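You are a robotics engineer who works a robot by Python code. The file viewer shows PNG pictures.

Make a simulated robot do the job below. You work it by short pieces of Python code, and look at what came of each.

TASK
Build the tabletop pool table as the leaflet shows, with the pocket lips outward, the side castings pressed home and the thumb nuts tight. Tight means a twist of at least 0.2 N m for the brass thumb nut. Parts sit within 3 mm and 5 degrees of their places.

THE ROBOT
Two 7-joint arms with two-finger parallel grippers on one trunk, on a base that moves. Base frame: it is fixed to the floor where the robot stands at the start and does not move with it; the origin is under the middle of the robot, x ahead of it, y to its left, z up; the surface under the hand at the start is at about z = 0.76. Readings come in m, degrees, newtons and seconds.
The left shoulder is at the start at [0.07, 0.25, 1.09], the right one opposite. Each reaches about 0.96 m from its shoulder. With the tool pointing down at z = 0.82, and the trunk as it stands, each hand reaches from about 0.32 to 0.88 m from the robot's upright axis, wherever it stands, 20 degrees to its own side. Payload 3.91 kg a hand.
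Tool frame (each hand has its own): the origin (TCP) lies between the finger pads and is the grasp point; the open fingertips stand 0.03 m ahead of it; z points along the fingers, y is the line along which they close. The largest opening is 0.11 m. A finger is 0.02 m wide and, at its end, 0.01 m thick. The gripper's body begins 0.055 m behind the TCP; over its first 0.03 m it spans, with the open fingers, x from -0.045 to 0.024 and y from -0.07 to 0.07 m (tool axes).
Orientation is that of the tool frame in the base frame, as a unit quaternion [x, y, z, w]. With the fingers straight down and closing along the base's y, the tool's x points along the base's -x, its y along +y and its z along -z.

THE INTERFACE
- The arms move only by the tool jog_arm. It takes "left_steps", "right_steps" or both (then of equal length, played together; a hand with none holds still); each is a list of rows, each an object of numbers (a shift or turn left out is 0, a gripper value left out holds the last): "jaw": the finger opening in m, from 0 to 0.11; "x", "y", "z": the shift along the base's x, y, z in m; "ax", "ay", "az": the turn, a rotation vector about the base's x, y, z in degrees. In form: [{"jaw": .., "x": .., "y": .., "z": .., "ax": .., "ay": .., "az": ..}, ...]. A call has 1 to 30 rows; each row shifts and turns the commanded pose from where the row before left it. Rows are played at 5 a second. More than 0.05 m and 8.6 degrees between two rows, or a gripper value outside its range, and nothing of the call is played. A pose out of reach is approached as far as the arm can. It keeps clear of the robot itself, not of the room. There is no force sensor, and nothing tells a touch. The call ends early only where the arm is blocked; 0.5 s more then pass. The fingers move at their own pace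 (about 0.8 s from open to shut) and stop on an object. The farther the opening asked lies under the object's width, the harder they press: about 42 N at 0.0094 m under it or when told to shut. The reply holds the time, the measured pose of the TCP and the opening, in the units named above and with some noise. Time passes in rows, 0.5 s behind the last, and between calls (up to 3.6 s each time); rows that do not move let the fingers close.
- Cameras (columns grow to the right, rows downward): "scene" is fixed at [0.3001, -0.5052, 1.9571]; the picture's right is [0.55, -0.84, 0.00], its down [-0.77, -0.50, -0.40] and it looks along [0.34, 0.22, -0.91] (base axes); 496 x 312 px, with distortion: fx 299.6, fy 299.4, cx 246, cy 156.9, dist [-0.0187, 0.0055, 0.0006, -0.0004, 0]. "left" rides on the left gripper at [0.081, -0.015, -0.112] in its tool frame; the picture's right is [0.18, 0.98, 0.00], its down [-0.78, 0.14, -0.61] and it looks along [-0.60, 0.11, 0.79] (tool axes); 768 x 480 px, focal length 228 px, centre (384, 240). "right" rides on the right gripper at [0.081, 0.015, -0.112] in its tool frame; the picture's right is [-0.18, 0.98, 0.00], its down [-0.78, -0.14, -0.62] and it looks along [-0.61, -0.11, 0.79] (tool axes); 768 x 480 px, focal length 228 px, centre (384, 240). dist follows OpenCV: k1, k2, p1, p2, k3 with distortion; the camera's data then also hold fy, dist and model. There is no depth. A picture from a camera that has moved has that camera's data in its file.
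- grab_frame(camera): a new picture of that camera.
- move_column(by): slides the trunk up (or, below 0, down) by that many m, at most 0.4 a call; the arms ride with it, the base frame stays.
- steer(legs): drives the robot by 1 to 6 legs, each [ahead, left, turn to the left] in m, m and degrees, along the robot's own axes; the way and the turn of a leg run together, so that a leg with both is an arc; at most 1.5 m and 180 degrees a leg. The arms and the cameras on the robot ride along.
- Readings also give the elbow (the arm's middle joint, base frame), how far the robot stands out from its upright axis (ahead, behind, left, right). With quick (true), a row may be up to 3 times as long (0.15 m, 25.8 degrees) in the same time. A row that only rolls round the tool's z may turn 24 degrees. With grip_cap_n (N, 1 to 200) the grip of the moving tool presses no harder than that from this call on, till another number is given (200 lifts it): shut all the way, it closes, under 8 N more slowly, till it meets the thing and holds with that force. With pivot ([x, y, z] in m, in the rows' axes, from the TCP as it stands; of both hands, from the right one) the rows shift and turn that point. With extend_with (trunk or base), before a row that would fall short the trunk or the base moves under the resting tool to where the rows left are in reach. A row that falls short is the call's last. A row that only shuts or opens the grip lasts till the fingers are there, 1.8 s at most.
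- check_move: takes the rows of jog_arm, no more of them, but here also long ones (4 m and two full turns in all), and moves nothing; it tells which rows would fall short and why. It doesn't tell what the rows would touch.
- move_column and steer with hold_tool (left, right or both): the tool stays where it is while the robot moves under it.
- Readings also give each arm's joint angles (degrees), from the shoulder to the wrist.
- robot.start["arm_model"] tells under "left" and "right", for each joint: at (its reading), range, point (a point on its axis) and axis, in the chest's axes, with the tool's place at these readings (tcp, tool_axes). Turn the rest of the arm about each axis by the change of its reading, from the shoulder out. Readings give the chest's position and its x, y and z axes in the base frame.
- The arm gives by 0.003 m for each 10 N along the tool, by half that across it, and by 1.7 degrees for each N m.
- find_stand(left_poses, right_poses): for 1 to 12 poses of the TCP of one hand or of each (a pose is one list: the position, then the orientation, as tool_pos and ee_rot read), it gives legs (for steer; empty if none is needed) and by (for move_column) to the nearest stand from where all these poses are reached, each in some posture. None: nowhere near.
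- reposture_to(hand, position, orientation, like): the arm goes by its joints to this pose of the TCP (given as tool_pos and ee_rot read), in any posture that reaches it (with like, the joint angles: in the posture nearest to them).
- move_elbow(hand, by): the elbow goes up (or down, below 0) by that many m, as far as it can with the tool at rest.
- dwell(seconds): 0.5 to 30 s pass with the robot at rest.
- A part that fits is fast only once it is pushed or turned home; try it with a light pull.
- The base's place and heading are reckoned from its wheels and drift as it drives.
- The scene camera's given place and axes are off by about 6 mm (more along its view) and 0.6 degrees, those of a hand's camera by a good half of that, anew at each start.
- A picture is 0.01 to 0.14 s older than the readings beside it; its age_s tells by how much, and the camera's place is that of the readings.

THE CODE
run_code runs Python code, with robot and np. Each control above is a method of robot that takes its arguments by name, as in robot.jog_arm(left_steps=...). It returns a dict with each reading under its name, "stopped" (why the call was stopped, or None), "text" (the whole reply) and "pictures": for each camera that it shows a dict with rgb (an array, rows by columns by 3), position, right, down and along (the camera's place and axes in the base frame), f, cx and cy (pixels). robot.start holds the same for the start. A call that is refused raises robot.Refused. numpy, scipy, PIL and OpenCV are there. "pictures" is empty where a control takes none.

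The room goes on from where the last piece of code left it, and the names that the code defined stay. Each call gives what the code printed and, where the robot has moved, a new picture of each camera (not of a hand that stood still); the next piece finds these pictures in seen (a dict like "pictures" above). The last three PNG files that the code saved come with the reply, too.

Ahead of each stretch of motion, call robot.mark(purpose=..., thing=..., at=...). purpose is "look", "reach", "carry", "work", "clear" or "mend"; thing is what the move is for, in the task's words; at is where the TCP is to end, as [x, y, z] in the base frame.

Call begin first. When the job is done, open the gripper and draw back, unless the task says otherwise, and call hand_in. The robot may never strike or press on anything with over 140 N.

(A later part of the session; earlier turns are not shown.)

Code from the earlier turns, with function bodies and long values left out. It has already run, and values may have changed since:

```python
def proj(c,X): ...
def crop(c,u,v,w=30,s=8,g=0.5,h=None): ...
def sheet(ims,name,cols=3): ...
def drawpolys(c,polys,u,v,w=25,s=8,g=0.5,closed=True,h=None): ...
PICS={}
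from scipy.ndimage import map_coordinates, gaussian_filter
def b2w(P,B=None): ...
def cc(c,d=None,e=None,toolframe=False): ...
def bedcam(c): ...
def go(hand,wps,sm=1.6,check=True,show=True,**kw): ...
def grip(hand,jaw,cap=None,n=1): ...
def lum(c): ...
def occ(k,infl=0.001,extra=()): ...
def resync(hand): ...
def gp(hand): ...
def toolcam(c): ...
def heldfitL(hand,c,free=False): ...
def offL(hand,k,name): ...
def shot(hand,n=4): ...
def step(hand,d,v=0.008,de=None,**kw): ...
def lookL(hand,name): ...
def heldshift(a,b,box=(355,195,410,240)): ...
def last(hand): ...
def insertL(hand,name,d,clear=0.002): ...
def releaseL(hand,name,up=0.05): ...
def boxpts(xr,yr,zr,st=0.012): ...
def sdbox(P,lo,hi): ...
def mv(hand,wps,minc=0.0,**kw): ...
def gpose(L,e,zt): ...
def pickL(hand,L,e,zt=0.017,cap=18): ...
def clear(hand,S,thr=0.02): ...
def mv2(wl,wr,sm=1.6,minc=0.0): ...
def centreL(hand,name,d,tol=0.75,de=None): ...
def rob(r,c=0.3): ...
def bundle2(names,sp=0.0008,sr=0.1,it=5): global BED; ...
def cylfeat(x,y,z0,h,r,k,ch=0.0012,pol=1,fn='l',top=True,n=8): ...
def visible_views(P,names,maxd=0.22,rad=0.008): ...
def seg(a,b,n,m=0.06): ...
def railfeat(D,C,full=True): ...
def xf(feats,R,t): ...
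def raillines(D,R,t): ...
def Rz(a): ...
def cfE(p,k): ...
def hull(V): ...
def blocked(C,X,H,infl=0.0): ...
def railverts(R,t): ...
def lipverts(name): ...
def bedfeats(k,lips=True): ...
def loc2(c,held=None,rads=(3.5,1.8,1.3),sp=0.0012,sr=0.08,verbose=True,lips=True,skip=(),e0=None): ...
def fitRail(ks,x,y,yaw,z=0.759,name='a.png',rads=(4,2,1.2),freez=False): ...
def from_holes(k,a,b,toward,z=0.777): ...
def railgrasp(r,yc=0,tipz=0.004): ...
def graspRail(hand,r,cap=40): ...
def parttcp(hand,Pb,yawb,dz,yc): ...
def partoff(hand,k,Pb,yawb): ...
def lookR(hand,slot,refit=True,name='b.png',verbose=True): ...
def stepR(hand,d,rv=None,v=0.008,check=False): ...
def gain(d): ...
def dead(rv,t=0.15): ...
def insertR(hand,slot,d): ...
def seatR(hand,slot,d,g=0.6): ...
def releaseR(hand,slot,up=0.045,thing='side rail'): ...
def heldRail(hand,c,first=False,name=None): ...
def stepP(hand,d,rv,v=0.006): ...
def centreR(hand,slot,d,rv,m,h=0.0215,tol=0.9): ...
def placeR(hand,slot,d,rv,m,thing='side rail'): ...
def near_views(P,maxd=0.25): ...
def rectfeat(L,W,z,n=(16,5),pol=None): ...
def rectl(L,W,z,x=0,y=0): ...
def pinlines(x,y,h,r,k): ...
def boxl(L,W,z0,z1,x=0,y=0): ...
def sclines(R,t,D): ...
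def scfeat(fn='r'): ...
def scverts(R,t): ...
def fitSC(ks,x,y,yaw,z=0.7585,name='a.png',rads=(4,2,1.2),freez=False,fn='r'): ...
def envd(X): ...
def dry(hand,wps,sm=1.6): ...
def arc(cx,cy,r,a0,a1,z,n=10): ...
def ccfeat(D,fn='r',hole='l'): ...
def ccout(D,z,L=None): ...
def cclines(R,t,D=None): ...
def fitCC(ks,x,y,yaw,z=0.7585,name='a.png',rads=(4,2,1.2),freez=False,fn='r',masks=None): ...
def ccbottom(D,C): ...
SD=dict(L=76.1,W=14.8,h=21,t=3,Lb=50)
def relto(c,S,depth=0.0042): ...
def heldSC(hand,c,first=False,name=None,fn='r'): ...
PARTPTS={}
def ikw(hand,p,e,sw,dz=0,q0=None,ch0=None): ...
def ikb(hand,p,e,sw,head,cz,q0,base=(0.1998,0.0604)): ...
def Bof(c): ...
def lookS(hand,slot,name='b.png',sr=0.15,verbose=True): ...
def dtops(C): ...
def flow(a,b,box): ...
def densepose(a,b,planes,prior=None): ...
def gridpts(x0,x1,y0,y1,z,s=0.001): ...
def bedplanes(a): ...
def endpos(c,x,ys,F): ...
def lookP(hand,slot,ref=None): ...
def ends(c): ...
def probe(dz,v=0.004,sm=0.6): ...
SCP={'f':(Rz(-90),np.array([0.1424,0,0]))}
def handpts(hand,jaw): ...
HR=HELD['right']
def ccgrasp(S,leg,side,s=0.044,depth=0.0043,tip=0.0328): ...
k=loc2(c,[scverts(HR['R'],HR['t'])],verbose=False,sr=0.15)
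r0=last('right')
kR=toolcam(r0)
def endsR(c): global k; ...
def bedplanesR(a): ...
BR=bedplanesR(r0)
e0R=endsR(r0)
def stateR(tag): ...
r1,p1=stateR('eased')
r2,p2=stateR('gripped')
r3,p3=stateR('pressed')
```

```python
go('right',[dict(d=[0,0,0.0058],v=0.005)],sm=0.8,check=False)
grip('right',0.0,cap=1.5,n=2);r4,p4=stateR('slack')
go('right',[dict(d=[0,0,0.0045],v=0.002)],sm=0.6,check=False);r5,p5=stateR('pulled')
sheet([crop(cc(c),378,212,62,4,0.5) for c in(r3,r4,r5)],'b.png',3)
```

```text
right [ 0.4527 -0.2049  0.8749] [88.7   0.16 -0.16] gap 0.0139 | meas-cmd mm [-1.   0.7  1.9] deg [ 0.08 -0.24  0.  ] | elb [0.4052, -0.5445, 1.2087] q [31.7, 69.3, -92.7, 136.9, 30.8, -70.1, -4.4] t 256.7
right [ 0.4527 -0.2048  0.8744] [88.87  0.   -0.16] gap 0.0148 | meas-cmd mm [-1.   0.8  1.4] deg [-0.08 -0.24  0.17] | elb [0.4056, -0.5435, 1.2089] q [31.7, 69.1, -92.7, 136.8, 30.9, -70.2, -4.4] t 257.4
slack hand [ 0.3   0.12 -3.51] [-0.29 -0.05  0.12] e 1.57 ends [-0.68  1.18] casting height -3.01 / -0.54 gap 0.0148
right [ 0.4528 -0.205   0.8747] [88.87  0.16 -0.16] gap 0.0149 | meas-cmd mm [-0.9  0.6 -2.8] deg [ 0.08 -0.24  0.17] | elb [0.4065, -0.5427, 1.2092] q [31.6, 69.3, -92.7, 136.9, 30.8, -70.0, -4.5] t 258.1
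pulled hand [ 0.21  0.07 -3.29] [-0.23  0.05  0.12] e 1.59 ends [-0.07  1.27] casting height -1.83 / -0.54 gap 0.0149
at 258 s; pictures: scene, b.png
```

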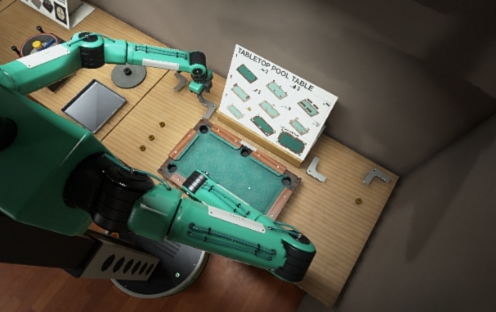

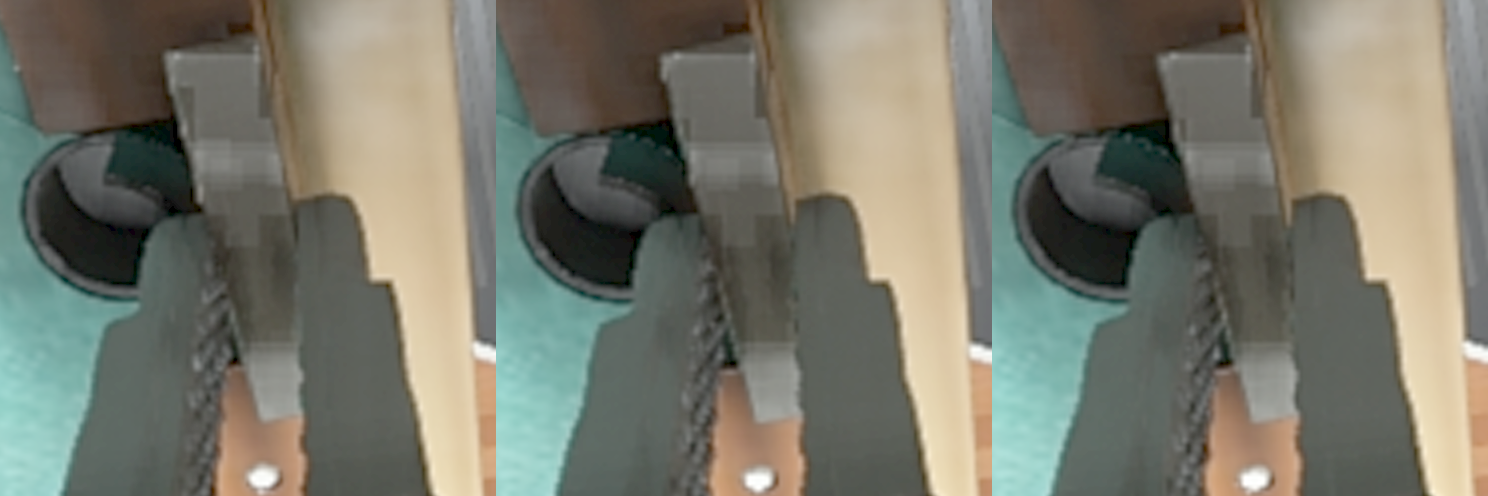

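```python
go('right',[dict(d=[0,0,0.0012],v=0.002)],sm=0.4,check=False);r6,p6=stateR('pulled')
sheet([crop(cc(c),378,212,62,4,0.5) for c in(r5,r6)],'b.png',3)
```

```text
right [ 0.4528 -0.2051  0.8749] [88.87  0.16 -0.16] gap 0.0149 | meas-cmd mm [-0.9  0.5 -3.8] deg [ 0.08 -0.24  0.17] | elb [0.4065, -0.5427, 1.2092] q [31.6, 69.3, -92.6, 136.9, 30.9, -70.0, -4.5] t 258.5
pulled hand [ 0.11  0.02 -2.94] [-0.18  0.06  0.1 ] e 1.56 ends [-0.05  1.37] casting height -1.62 / -0.42 gap 0.0149
at 259 s; pictures: scene, b.png
```

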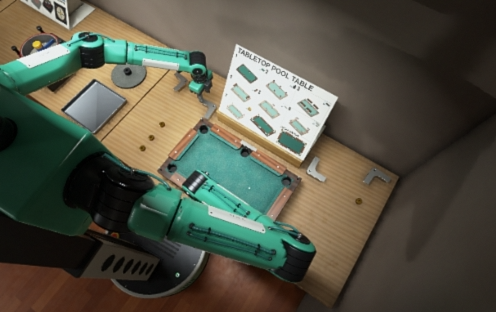

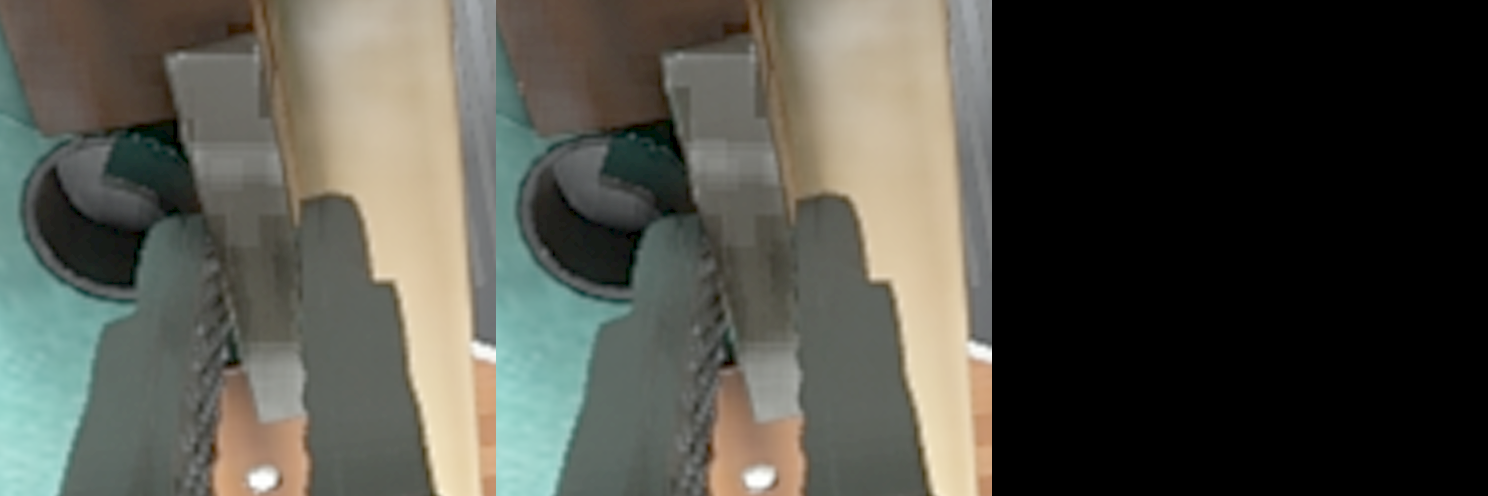

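```python
go('right',[dict(d=[0,0,0.0018],v=0.002)],sm=0.4,check=False);r7,p7=stateR('pulled')
sheet([crop(cc(c),378,212,62,4,0.5) for c in(r6,r7)],'b.png',3)
```

```text
right [ 0.4531 -0.2066  0.8801] [88.87  0.16  0.  ] gap 0.0148 | meas-cmd mm [-0.6 -1.  -0.4] deg [ 0.08 -0.08  0.17] | elb [0.4047, -0.5455, 1.2114] q [31.8, 69.8, -92.5, 137.5, 31.3, -70.2, -4.6] t 259.4
pulled hand [-0.91 -0.29  1.14] [-0.19  0.07  0.08] e 1.40 ends [0.78 2.93] casting height 1.10 / 0.62 gap 0.0148
at 259 s; pictures: scene, right, b.png
```

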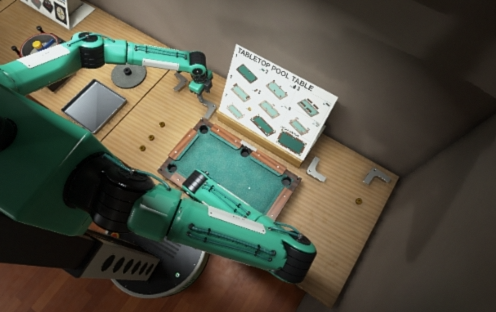

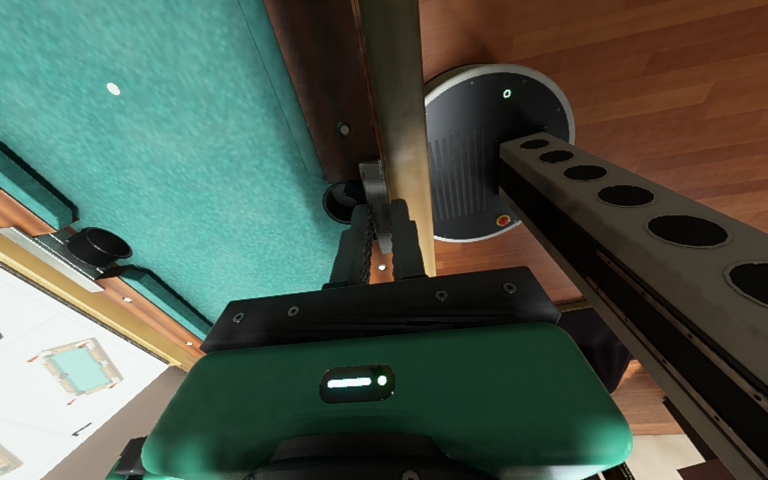

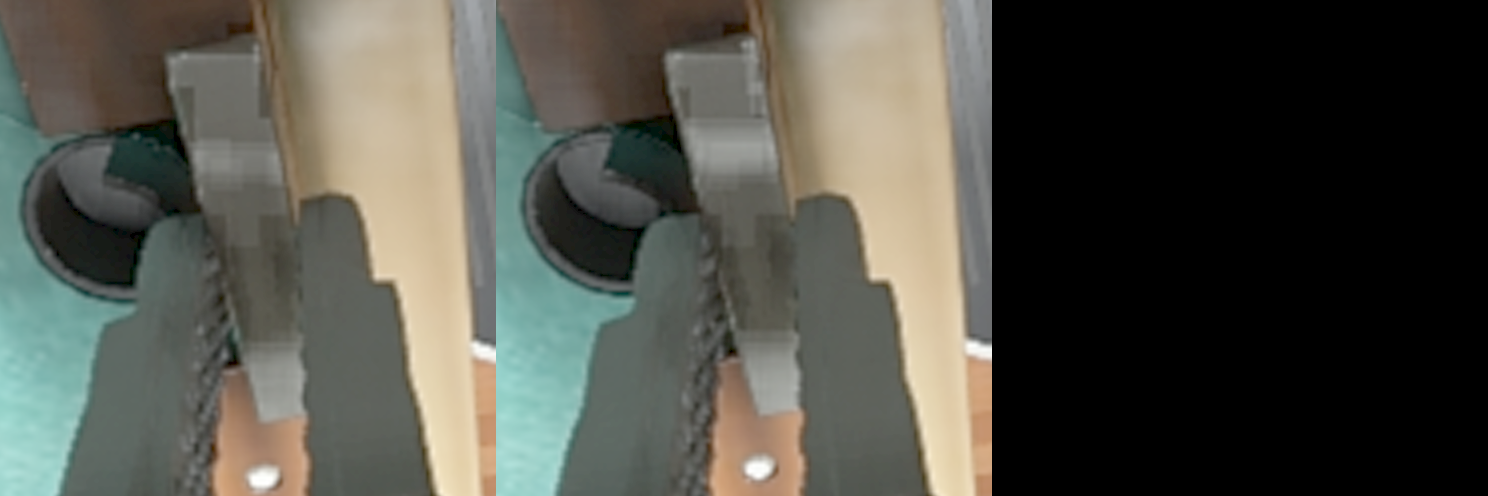

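```python
def centroid(c,u,v,r=5):
    L=lum(c)*1.0;B=c['rgb'][...,2].astype(float)
    for it in range(3):
        ys,xs=np.mgrid[int(round(v))-r:int(round(v))+r+1,int(round(u))-r:int(round(u))+r+1];w=B[ys,xs];w=np.maximum(w-(np.median(w)+0.35*(w.max()-np.median(w))),0);u,v=(w*xs).sum()/w.sum(),(w*ys).sum()/w.sum()
    return u,v
def heightR(c,hz):
    u,v=centroid(c,381.5,268);k=kR;zr=0.0511+hz/1e3-0.018
    def ray(u,v): return k['along']+k['right']*(u-k['cx'])/k['f']+k['down']*(v-k['cy'])/k['f']
    r=ray(u,v);D=k['position']+r*(zr-k['position'][2])/r[2]
    xe=-0.035+endsR(c)[1]/1e3;xt=D[0]+0.019;C=k['position'];zt=C[2]+(0.027-C[2])*(xt-C[0])/(xe-C[0])
    return round((zr+0.018-zt)*1e3,2),(D[:2]*1e3).round(2),round(xe*1e3,2)
for n,c,p in(('in',r0,np.zeros(3)),('eased',r1,p1),('gripped',r2,p2),('pressed',r3,p3),('slack',r4,p4),('pull1',r5,p5),('pull2',r6,p6),('pull3',r7,p7)): print(n,heightR(c,p[2]))
sheet([crop(cc(c),380,256,20,9,0.6) for c in(r0,r1,r2,r3,r4,r5,r6,r7)],'b.png',4)
```

```text
in (np.float64(25.6), array([-55.57, -10.73]), np.float64(-37.91))
eased (np.float64(22.51), array([-55.41, -10.09]), np.float64(-34.86))
gripped (np.float64(23.04), array([-55.22, -10.63]), np.float64(-34.73))
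pressed (np.float64(21.37), array([-55.18, -10.7 ]), np.float64(-36.3))
slack (np.float64(21.14), array([-55.25, -10.77]), np.float64(-36.74))
pull1 (np.float64(21.22), array([-55.28, -10.76]), np.float64(-36.65))
pull2 (np.float64(21.44), array([-55.29, -10.63]), np.float64(-36.54))
pull3 (np.float64(22.55), array([-56.34, -11.03]), np.float64(-34.99))
at 259 s; pictures: b.png
```

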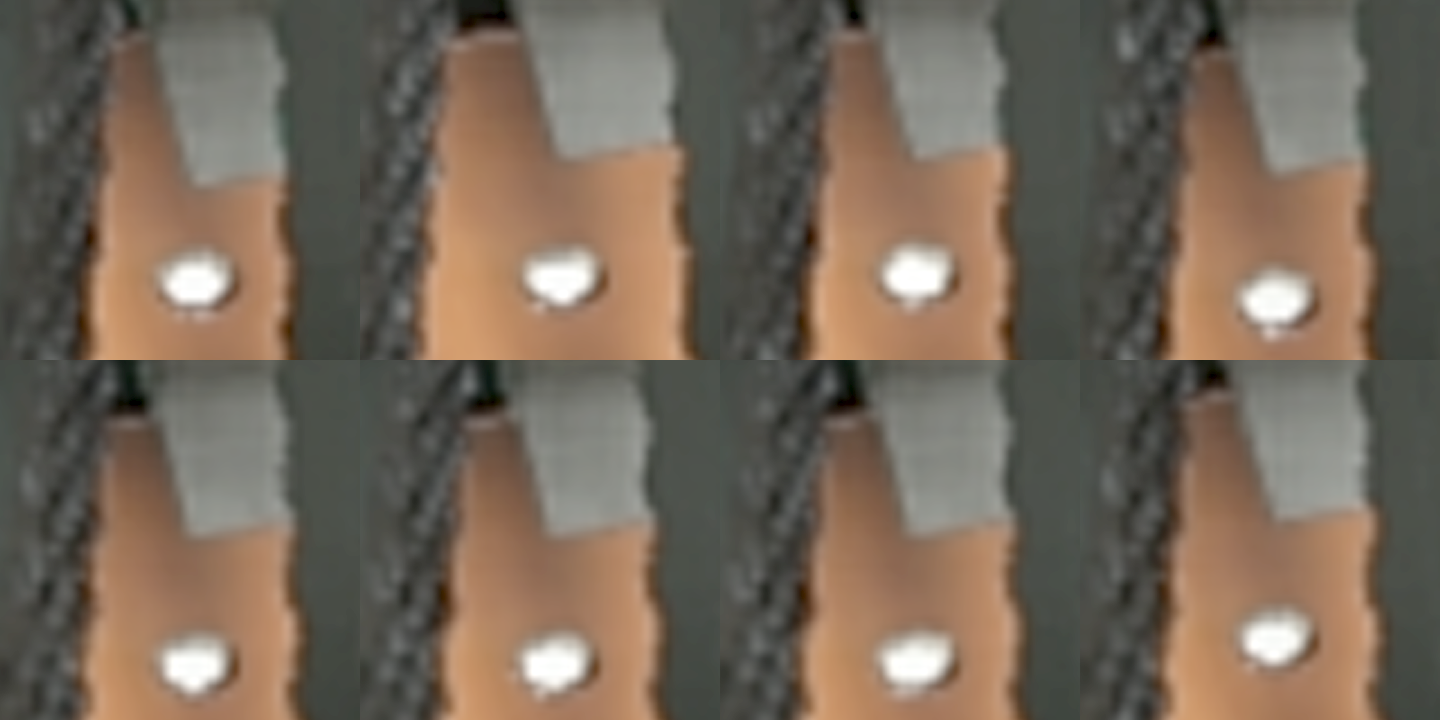

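```python
robot.mark(purpose='mend',thing='side casting',at=[0.4535,-0.2060,0.892])
grip('right',0.0,cap=200);r8,p8=stateR('gripped');print(heightR(r8,p8[2]))
k=loc2(r8,[scverts(HR['R'],HR['t']+[0,0,0.004])],sr=0.15);p,R=k['tp'];t=R.inv().apply(b2w([-0.1424,0,0.0012])-p);print(t*1e3)
HR['t']=np.array([t[0],-0.00045,t[2]]);HR['anchor']=(HR['R'],HR['t'].copy())
resync('right');go('right',[dict(d=[0,0,0.0125],v=0.007)],sm=1.0,check=False)
d,rv=lookS('right','n');print(endsR(last('right'))-endsR(r8))
```

```text
right [ 0.453  -0.2065  0.8801] [88.87  0.25 -0.24] gap 0.0137 | meas-cmd mm [-0.7 -0.9 -0.4] deg [ 0.16 -0.32  0.17] | elb [0.4047, -0.5455, 1.2114] q [31.8, 69.7, -92.5, 137.6, 31.1, -70.3, -4.5] t 259.9
gripped hand [-0.8  -0.31  0.99] [-0.25  0.09  0.1 ] e 1.45 ends [0.62 2.95] casting height 0.60 / 0.59 gap 0.0137
(np.float64(22.56), array([-56.19, -11.06]), np.float64(-34.97))
loc 192 [ 0.16  0.02 -0.11] [-0.2  -0.48  0.  ] sd [0.09 0.15 0.24] mad 0.30 
[ 0.4155301  -0.67903078 50.87651633]
right [ 0.4538 -0.2042  0.8915] [88.87  0.16 -0.16] gap 0.0137 | meas-cmd mm [ 0.8  2.3 -1.1] deg [-0.08  0.08 -0.  ] | elb [0.402, -0.5475, 1.215] q [32.5, 70.4, -91.9, 139.1, 32.5, -71.4, -4.7] t 260.8
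casting in hand [ 1.18 -0.54 50.83] change [ 0.77 -0.09 -0.04 -0.    0.03 -0.21] (0.14, 20)
loc 179 [ 0.08 -0.07  0.06] [-1.01 -1.26  0.5 ] sd [0.1  0.18 0.32] mad 0.24 
casting-slot [-0.13  1.38 13.1 ] rot [ 0.29 -0.24  0.11] tcp-cmd [ 0.8  2.3 -1.1]
[-0.72429509  0.22134734]
at 261 s; pictures: scene, right, b.png
```

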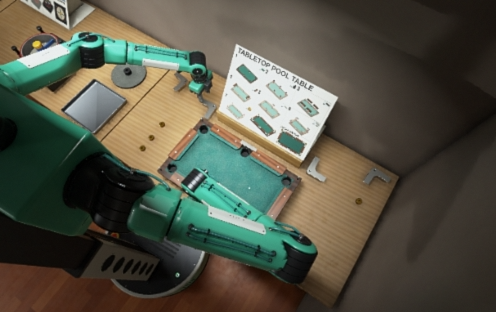

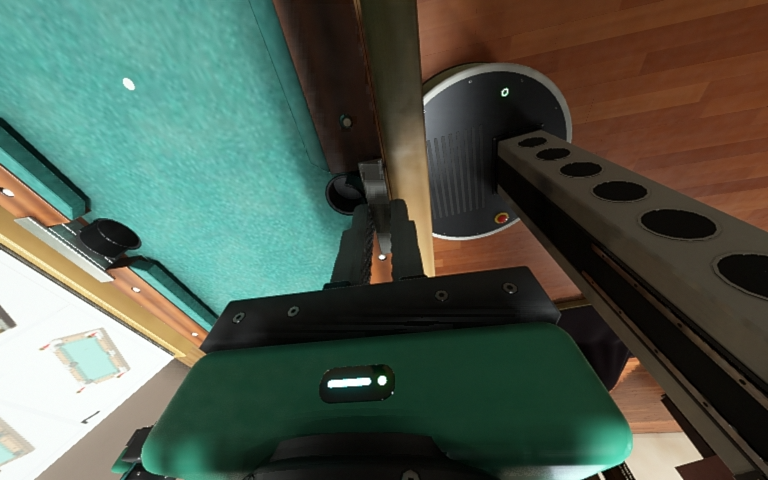

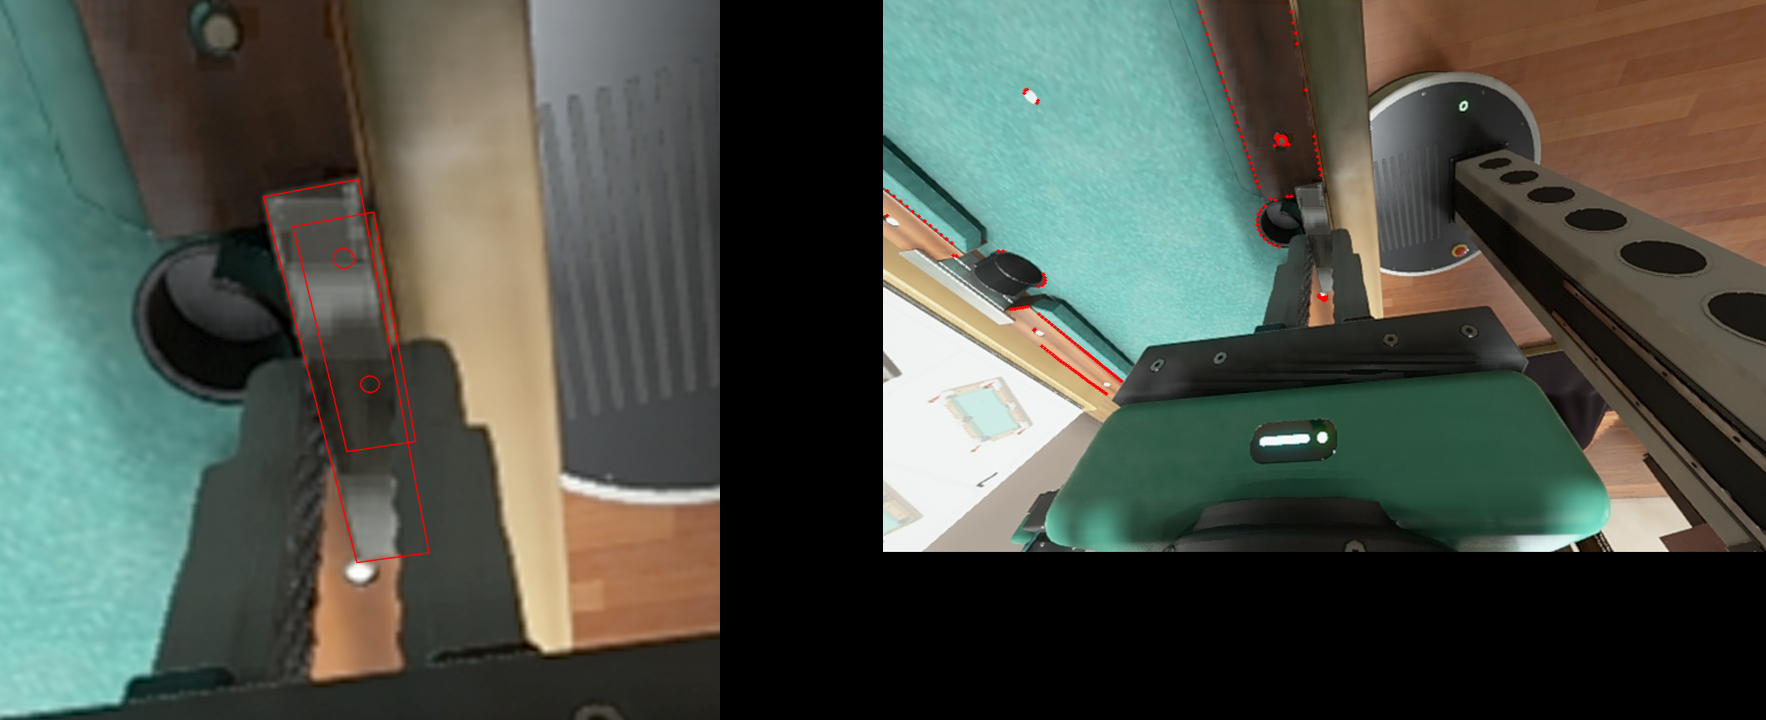

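```python
robot.mark(purpose='work',thing='side casting',at=[0.4535,-0.2060,0.879])
HR['t'][0]=0.00075;HR['anchor']=(HR['R'],HR['t'].copy())
go('right',[dict(d=[0,-0.0006,-0.0035],v=0.004)],sm=0.8,check=False)
d,rv=lookS('right','n',name=None)
if np.linalg.norm(d[:2])<0.0009:
    go('right',[dict(d=[0,0,0.003-d[2]],v=0.004)],sm=0.8,check=False);r9,p9=stateR('in');print(heightR(r9,p9[2]))
```

```text
right [ 0.4536 -0.2061  0.8898] [88.87  0.24  0.08] gap 0.0137 | meas-cmd mm [0.6 1.  0.7] deg [-0.    0.32 -0.  ] | elb [0.402, -0.5475, 1.215] q [32.3, 70.3, -91.9, 138.8, 32.3, -71.1, -4.7] t 261.5
casting in hand [ 0.86 -0.58 50.83] change [ 0.11 -0.13 -0.05 -0.    0.03 -0.22] (0.15, 20)
loc 201 [ 0.27 -0.08 -0.11] [-0.31 -0.27 -0.11] sd [0.09 0.15 0.27] mad 0.30 
casting-slot [ 0.15  0.38 10.78] rot [ 0.57 -0.01 -0.07] tcp-cmd [0.6 1.  0.7]
right [ 0.4527 -0.2057  0.8802] [88.87  0.24 -0.08] gap 0.0137 | meas-cmd mm [-0.3  1.4 -1.1] deg [-0.    0.16 -0.  ] | elb [0.4012, -0.5442, 1.2111] q [31.6, 69.9, -92.2, 137.6, 31.3, -70.2, -4.7] t 262.3
in hand [-0.7 -0.4  1.9] [-0.13  0.18  0.08] e 1.43 ends [1.14 2.95] casting height 2.48 / 1.61 gap 0.0137
(np.float64(23.57), array([-56.09, -10.99]), np.float64(-34.96))
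at 262 s; pictures: scene, right
```

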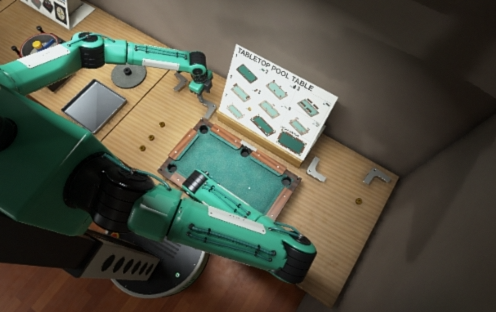

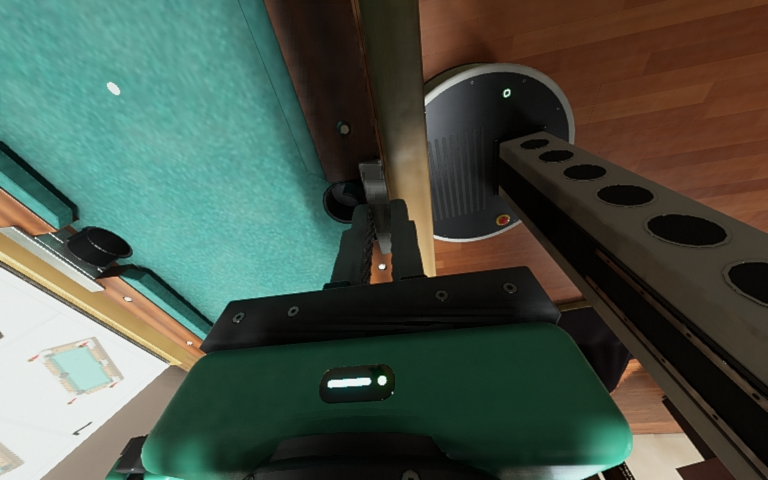

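```python
go('right',[dict(d=[0,0,-0.0112],v=0.003)],sm=1.0,check=False)
r10,p10=stateR('pressed');print(heightR(r10,p10[2]))
```

```text
right [ 0.4536 -0.2059  0.8771] [88.87  0.   -0.16] gap 0.0137 | meas-cmd mm [0.6 1.2 7. ] deg [-0.25  0.08 -0.  ] | elb [0.4021, -0.5435, 1.2106] q [31.4, 69.5, -92.2, 137.2, 31.0, -70.3, -4.7] t 263.5
pressed hand [-0.7   0.05 -0.17] [-0.34 -0.08  0.09] e 1.37 ends [0.36 2.87] casting height -0.91 / -0.37 gap 0.0137
(np.float64(21.41), array([-56.25, -10.77]), np.float64(-35.05))
at 264 s; pictures: scene
```

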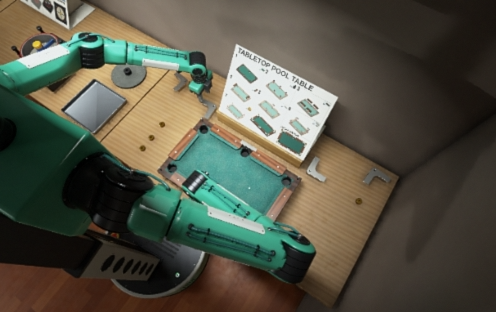

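```python
go('right',[dict(d=[0,0,-0.0025],v=0.003)],sm=0.6,check=False)
r11,p11=stateR('pressed more');print(heightR(r11,p11[2]))
go('right',[dict(d=[0,0,0.0085],v=0.005)],sm=0.8,check=False)
grip('right',0.0185,cap=1.5);r12,p12=stateR('open');print(heightR(r12,p12[2]))
grip('right',0.0);r13,p13=stateR('light grip');print(heightR(r13,p13[2]))
```

```text
right [ 0.4536 -0.2059  0.877 ] [88.87  0.   -0.32] gap 0.0137 | meas-cmd mm [0.6 1.2 9.4] deg [-0.25 -0.08 -0.  ] | elb [0.4034, -0.5435, 1.2107] q [31.4, 69.5, -92.1, 137.1, 31.0, -70.3, -4.7] t 264.1
pressed more hand [-0.75  0.01 -0.27] [-0.35 -0.11  0.09] e 1.37 ends [0.56 2.77] casting height -0.45 / -0.42 gap 0.0137
(np.float64(21.4), array([-56.27, -10.88]), np.float64(-35.14))
right [ 0.4536 -0.206   0.877 ] [88.87  0.08 -0.24] gap 0.0137 | meas-cmd mm [0.6 1.1 0.9] deg [-0.17  0.   -0.  ] | elb [0.4031, -0.5439, 1.2071] q [31.4, 69.6, -92.1, 137.3, 31.1, -70.3, -4.7] t 264.9
right [ 0.4535 -0.205   0.8756] [88.87  0.08 -0.08] gap 0.0179 | meas-cmd mm [ 0.5  2.1 -0.5] deg [-0.16  0.16 -0.  ] | elb [0.4031, -0.5439, 1.208] q [31.2, 69.3, -92.2, 137.0, 30.8, -70.2, -4.6] t 265.9
open hand [-0.19 -0.25 -2.89] [-0.21  0.03  0.12] e 1.87 ends [-0.14  1.15] casting height -1.33 / -0.46 gap 0.0179
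(np.float64(21.29), array([-55.7 , -11.04]), np.float64(-36.77))
right [ 0.4538 -0.2054  0.8755] [88.7   0.25 -0.24] gap 0.0144 | meas-cmd mm [ 0.8  1.7 -0.6] deg [-0.   -0.   -0.17] | elb [0.4031, -0.5439, 1.208] q [31.1, 69.5, -92.2, 136.9, 30.7, -69.9, -4.7] t 266.7
light grip hand [-0.64  0.01 -2.94] [-0.27  0.14  0.12] e 1.55 ends [-1.56  0.69] casting height -3.19 / -0.50 gap 0.0144
(np.float64(21.33), array([-56.07, -10.84]), np.float64(-37.22))
at 267 s; pictures: scene
```

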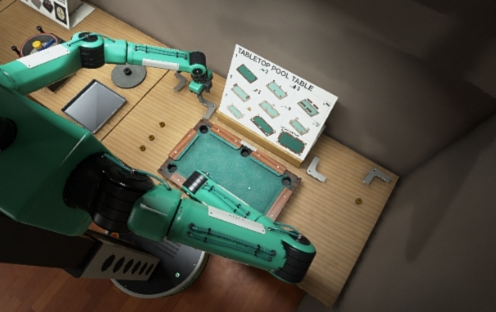

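```python
go('right',[dict(n=1),dict(d=[0,0,0.005],v=0.002)],sm=0.5,check=False);r14,p14=stateR('pulled');print(heightR(r14,p14[2]))
```

```text
right [ 0.4529 -0.206   0.8784] [88.7  -0.16  0.16] gap 0.0148 | meas-cmd mm [-0.1  1.1 -2.7] deg [-0.41  0.41 -0.17] | elb [0.4047, -0.5437, 1.2089] q [31.4, 69.4, -91.9, 137.4, 31.6, -70.9, -4.7] t 267.7
pulled hand [-0.26 -0.65  0.55] [ 0.09 -0.21  0.07] e 1.17 ends [-1.28  1.48] casting height -0.67 / 2.50 gap 0.0148
(np.float64(23.97), array([-56.03, -11.55]), np.float64(-36.43))
at 268 s; pictures: scene, right
```

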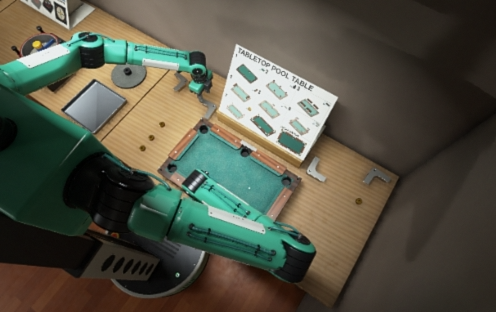

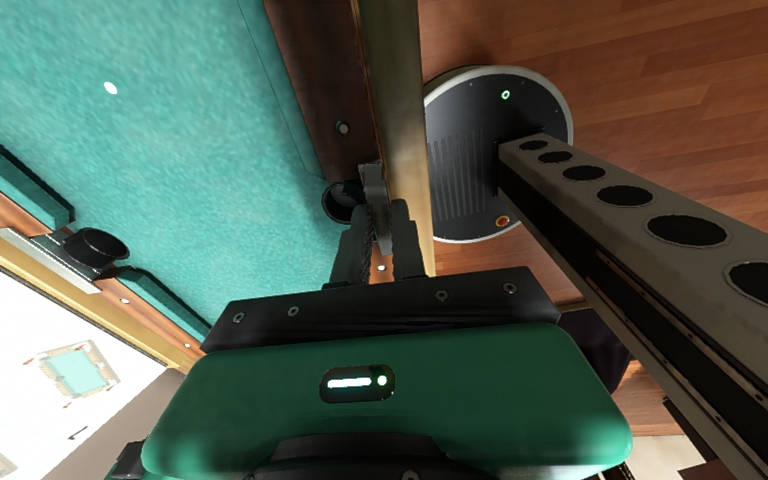

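```python
robot.mark(purpose='mend',thing='side casting',at=[0.4535,-0.2060,0.890])
grip('right',0.0,cap=200);r15,p15=stateR('gripped');h15=heightR(r15,p15[2]);print(h15)
k=loc2(r15,[scverts(HR['R'],HR['t']-[0,0,0.002])],sr=0.15);p,R=k['tp'];t=R.inv().apply(b2w([-0.1424,0,(h15[0]-21.3)/1e3])-p);print(t*1e3)
HR['t']=np.array([t[0],-0.0005,t[2]]);HR['anchor']=(HR['R'],HR['t'].copy());heldSC('right',r15)
resync('right');go('right',[dict(d=[0,0,0.010],v=0.007)],sm=1.0,check=False)
d,rv=lookS('right','n');print(endsR(last('right'))-endsR(r15))
```

```text
right [ 0.4529 -0.2051  0.8803] [88.87  0.08 -0.08] gap 0.0139 | meas-cmd mm [-0.1  2.  -0.8] deg [-0.16  0.16 -0.  ] | elb [0.4036, -0.5472, 1.2134] q [31.4, 69.7, -91.9, 137.6, 31.3, -70.5, -4.7] t 268.5
gripped hand [-0.13 -0.27  1.99] [-0.2   0.08  0.07] e 1.56 ends [-0.31  1.7 ] casting height 2.19 / 3.84 gap 0.0139
(np.float64(25.63), array([-55.62, -11.07]), np.float64(-36.22))
loc 185 [ 0.09 -0.22  0.02] [-0.29 -1.16  0.85] sd [0.1  0.15 0.29] mad 0.24 
[ 0.92326235 -0.8252761  48.79192774]
casting in hand [ 1.06 -0.57 48.79] change [ 0.14 -0.07 -0.01 -0.    0.02 -0.25] (0.1, 16)
right [ 0.4529 -0.2061  0.8918] [88.87  0.16 -0.16] gap 0.0139 | meas-cmd mm [ 0.  -1.   1.5] deg [ 0.08 -0.08 -0.  ] | elb [0.4033, -0.545, 1.2177] q [33.7, 70.5, -93.5, 139.3, 32.0, -71.0, -4.1] t 269.5
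casting in hand [-0.32 -0.45 48.85] change [-1.24  0.05  0.06 -0.    0.01 -0.22] (0.12, 20)
loc 198 [ 0.06 -0.17  0.03] [-1.09 -0.18 -0.11] sd [0.09 0.16 0.32] mad 0.25 
casting-slot [-1.    0.03 14.87] rot [ 0.28 -0.33  0.07] tcp-cmd [ 0.  -1.   1.5]
[-3.58622827  0.10088032]
at 269 s; pictures: scene, right, b.png
```

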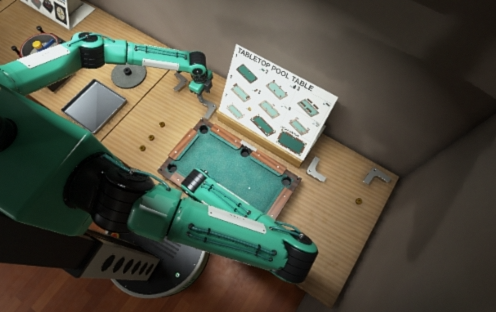

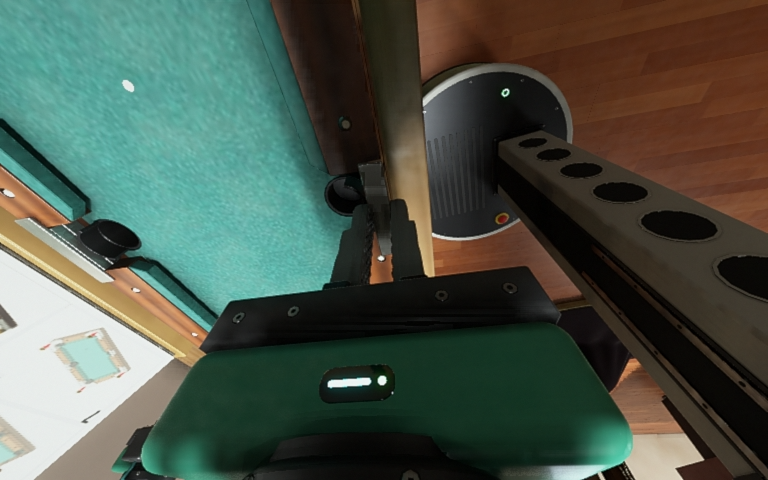

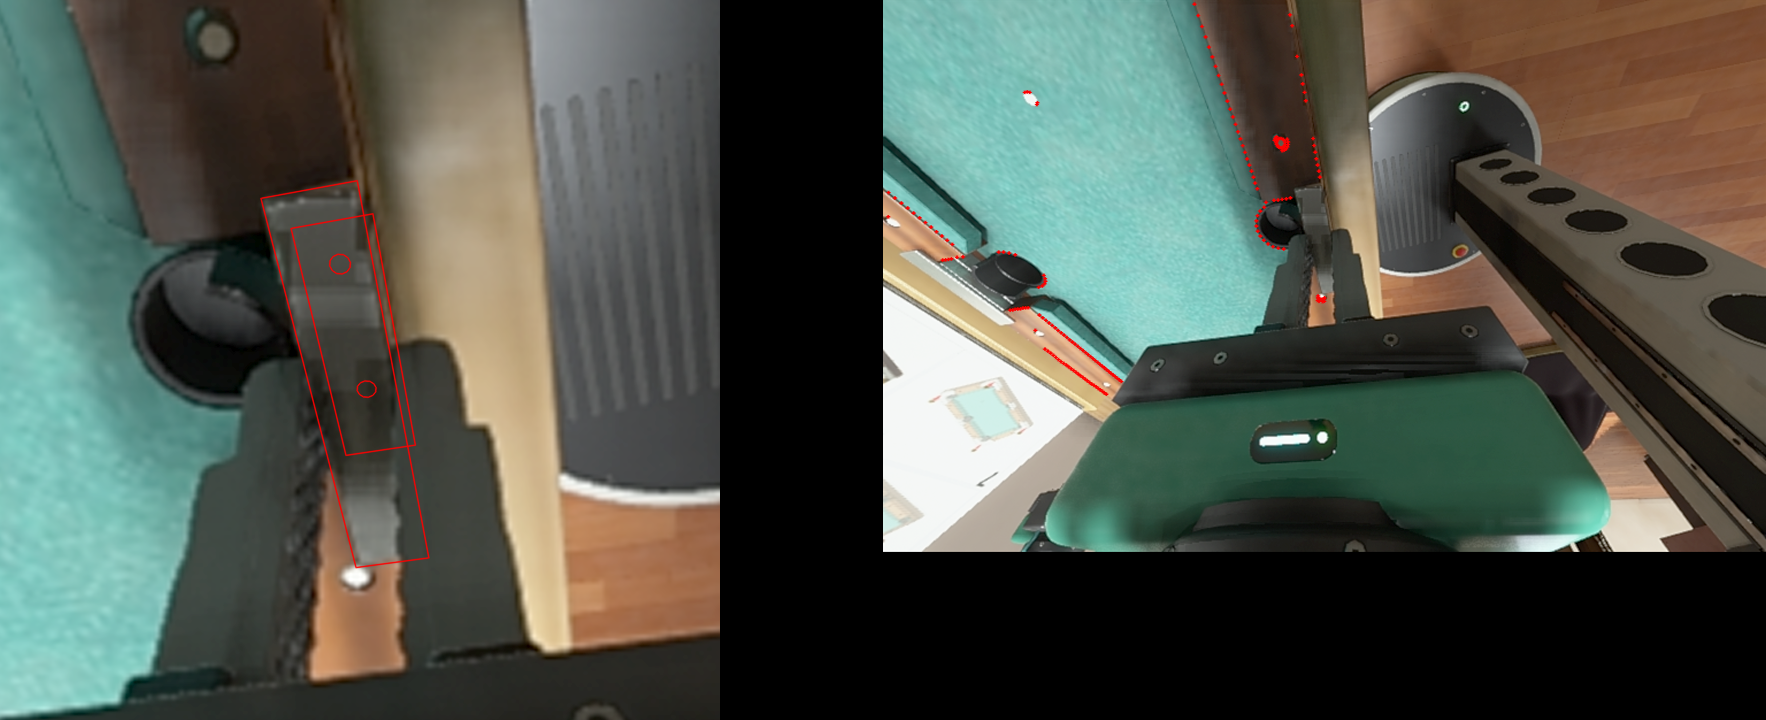

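```python
robot.mark(purpose='work',thing='side casting',at=[0.4535,-0.2060,0.877])
go('right',[dict(d=[0.0006,0,-0.004],v=0.004)],sm=0.8,check=False)
d,rv=lookS('right','n',name=None)
if np.linalg.norm(d[:2])<0.0009:
    go('right',[dict(d=[0,0,0.0035-d[2]],v=0.004)],sm=0.8,check=False);r16,p16=stateR('in');h=heightR(r16,p16[2]);print(h)
    if h[0]<26.5:
        go('right',[dict(d=[0,0,-(h[0]-21.3)/1e3-0.008],v=0.003)],sm=1.0,check=False);r17,p17=stateR('pressed');print(heightR(r17,p17[2]))
```

```text
right [ 0.4536 -0.205   0.8864] [88.87  0.16 -0.16] gap 0.0139 | meas-cmd mm [0.1 0.1 0.1] deg [ 0.08 -0.08 -0.  ] | elb [0.4053, -0.5468, 1.2142] q [33.5, 70.0, -93.5, 138.6, 31.8, -70.8, -4.1] t 270.3
casting in hand [ 1.43 -0.53 48.8 ] change [ 0.51 -0.03  0.01 -0.   -0.03 -0.28] (0.13, 20)
loc 190 [ 0.04 -0.12 -0.03] [-0.75 -0.79  0.97] sd [0.1  0.16 0.3 ] mad 0.29 
casting-slot [ 0.    0.51 10.55] rot [ 0.26 -0.29  0.01] tcp-cmd [0.1 0.1 0.1]
right [ 0.4525 -0.2064  0.8799] [88.87  0.16 -0.16] gap 0.0139 | meas-cmd mm [-1.  -1.3  0.6] deg [ 0.08 -0.08 -0.  ] | elb [0.4046, -0.5474, 1.2119] q [32.9, 69.7, -93.7, 137.6, 31.1, -70.0, -4.1] t 271.1
in hand [-0.6  -0.14  0.53] [-0.3   0.12  0.07] e 1.40 ends [-0.26  1.7 ] casting height 0.83 / 1.83 gap 0.0139
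(np.float64(23.74), array([-56.01, -10.93]), np.float64(-36.21))
right [ 0.4523 -0.2063  0.876 ] [88.87  0.08 -0.24] gap 0.0139 | meas-cmd mm [-1.2 -1.2  7.2] deg [ 0.   -0.16 -0.  ] | elb [0.4073, -0.5445, 1.2135] q [32.7, 69.5, -93.7, 136.9, 31.0, -69.7, -4.3] t 272.3
pressed hand [-0.56  0.06 -2.2 ] [-0.32  0.09  0.09] e 1.41 ends [-0.95  1.41] casting height -2.65 / -0.52 gap 0.0139
(np.float64(21.37), array([-55.98, -10.69]), np.float64(-36.5))
at 272 s; pictures: scene, right
```

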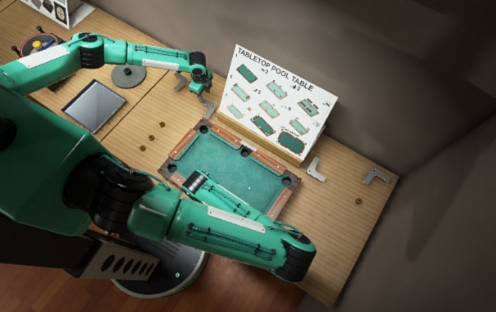

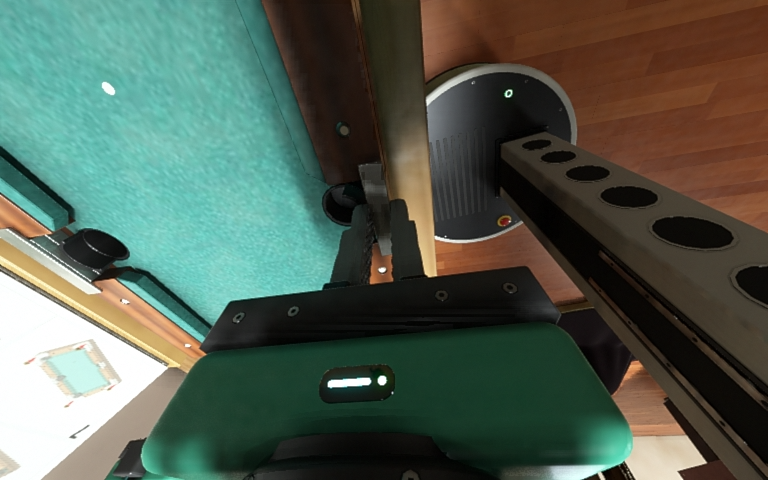

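```python
go('right',[dict(d=[0,0,-0.005],v=0.003)],sm=0.6,check=False);r18,p18=stateR('pressed more');print(heightR(r18,p18[2]))
robot.mark(purpose='clear',thing='side casting',at=[0.4535,-0.206,0.92])
go('right',[dict(d=[0,0,0.0108],v=0.006)],sm=0.8,check=False)
grip('right',0.026);PARTPTS['right']=None
r19,p19=stateR('open');print(heightR(r19,p19[2]))
```

```text
right [ 0.452  -0.2049  0.8762] [88.7  -0.07 -0.57] gap 0.0139 | meas-cmd mm [-1.5  0.2 12.4] deg [-0.16 -0.48 -0.17] | elb [0.4072, -0.5418, 1.2114] q [32.4, 69.3, -93.7, 136.8, 30.4, -69.9, -4.0] t 273.2
pressed more hand [-0.46  0.15 -3.51] [-0.63 -0.08  0.12] e 1.57 ends [-0.99  0.38] casting height -2.11 / -0.50 gap 0.0139
(np.float64(21.15), array([-56.03, -10.77]), np.float64(-37.53))
right [ 0.4521 -0.2049  0.8762] [88.7  -0.07 -0.57] gap 0.0139 | meas-cmd mm [-1.4  0.2  1.6] deg [-0.16 -0.48 -0.17] | elb [0.4054, -0.5449, 1.212] q [32.3, 69.4, -93.6, 137.1, 30.3, -69.9, -4.0] t 274.0
right [ 0.452  -0.2059  0.876 ] [88.87 -0.24 -0.08] gap 0.0259 | meas-cmd mm [-1.5 -0.8  1.4] deg [-0.32  0.   -0.  ] | elb [0.4037, -0.5433, 1.2083] q [32.4, 69.1, -93.6, 137.0, 30.8, -70.4, -4.0] t 274.6
open hand [-6.44 -2.52  1.53] [-0.87  1.17  0.32] e 14.95 ends [-1.5   0.65] casting height 1.47 / -2.81 gap 0.0259
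(np.float64(20.54), array([-60.8, -13.5]), np.float64(-37.26))
at 275 s; pictures: scene, right
```

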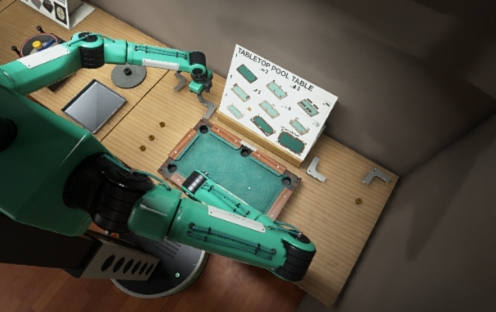

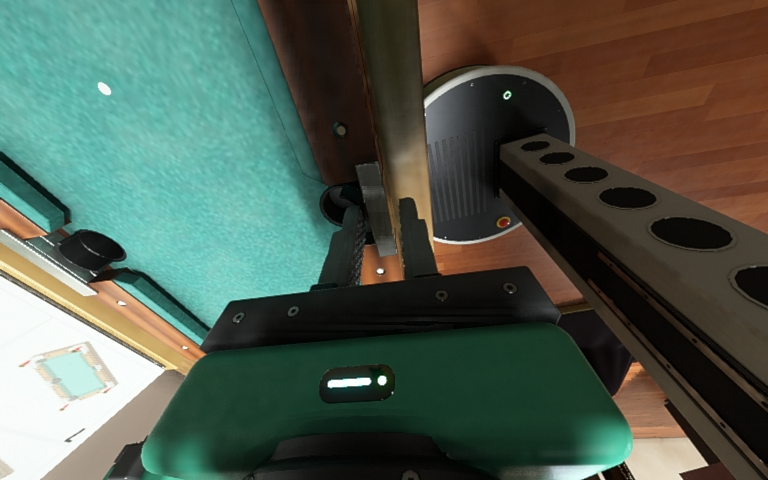

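```python
print(heightR(r19,-3.3))
kb=bedcam(r17);loc2(r17,[scverts(HR['R'],HR['t'])],sr=0.3,verbose=False);kb=bedcam(r17)
u,v=proj(kb,[0.1424,0,0.015]);L=sclines(*SCP['f'],SD)
sheet([crop(kb,u,v,62,6.5,1.0,h=50),drawpolys(kb,[L[0],L[1],L[6]],u,v,62,6.5,1.0,h=50)],'a.png',2)
c=PICS['L54'];k=cc(c)
ims=[crop(k,665,360,105,3.8,1.0,h=90),crop(cc(PICS['L77']) if 'L77' in PICS else k,520,240,105,3.8,0.8,h=90)]
sheet(ims,'b.png',2)
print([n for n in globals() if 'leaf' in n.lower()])
```

```text
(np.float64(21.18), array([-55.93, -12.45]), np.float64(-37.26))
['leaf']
at 275 s; pictures: a.png, b.png
```

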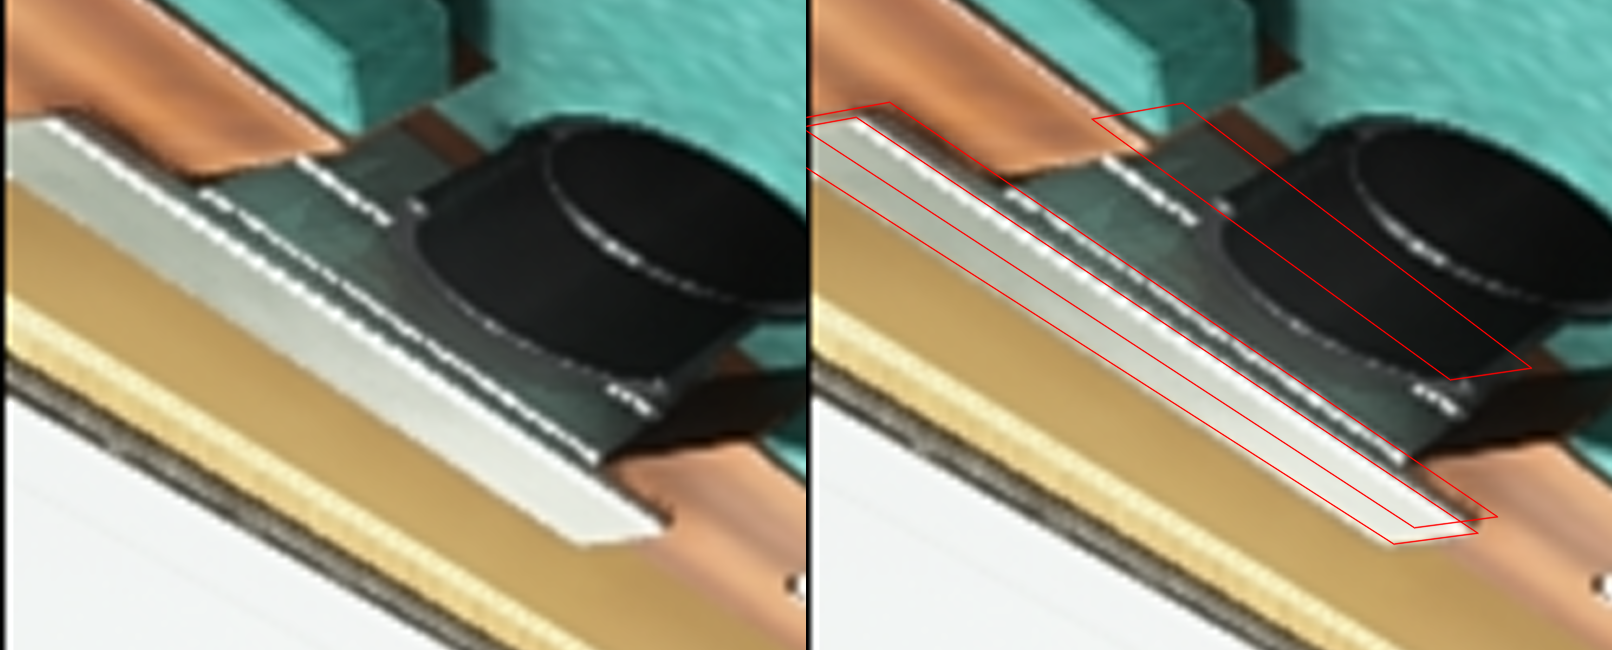

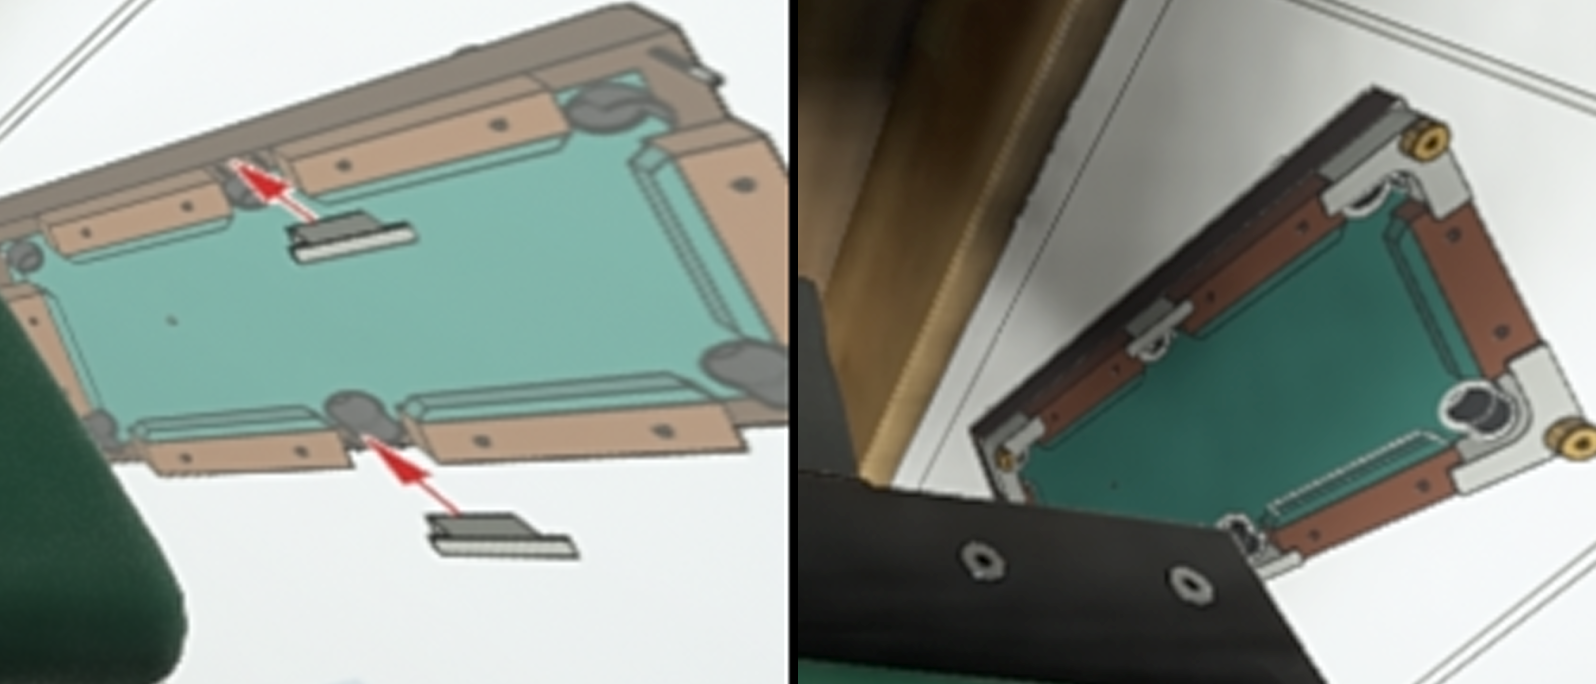

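```python
robot.mark(purpose='work',thing='side casting',at=[0.4535,-0.2060,0.880])
go('right',[dict(d=[0.0011,0,0.0035],v=0.003,jaw=0.019)],sm=0.8,check=False)
r20,p20=stateR('open');print(heightR(r20,p20[2]))
```

```text
right [ 0.4544 -0.2064  0.879 ] [88.7  -0.08  0.24] gap 0.0189 | meas-cmd mm [-0.2 -1.3  0.9] deg [-0.16  0.33 -0.17] | elb [0.4055, -0.5424, 1.2127] q [32.9, 69.5, -93.3, 137.2, 31.9, -70.3, -4.6] t 276.2
open hand [-1.29  1.32  0.05] [ 0.12 -0.14  0.06] e 1.96 ends [-0.02  2.44] casting height -0.60 / -0.34 gap 0.0189
(np.float64(21.23), array([-57.04,  -9.47]), np.float64(-35.47))
at 276 s; pictures: scene, right
```

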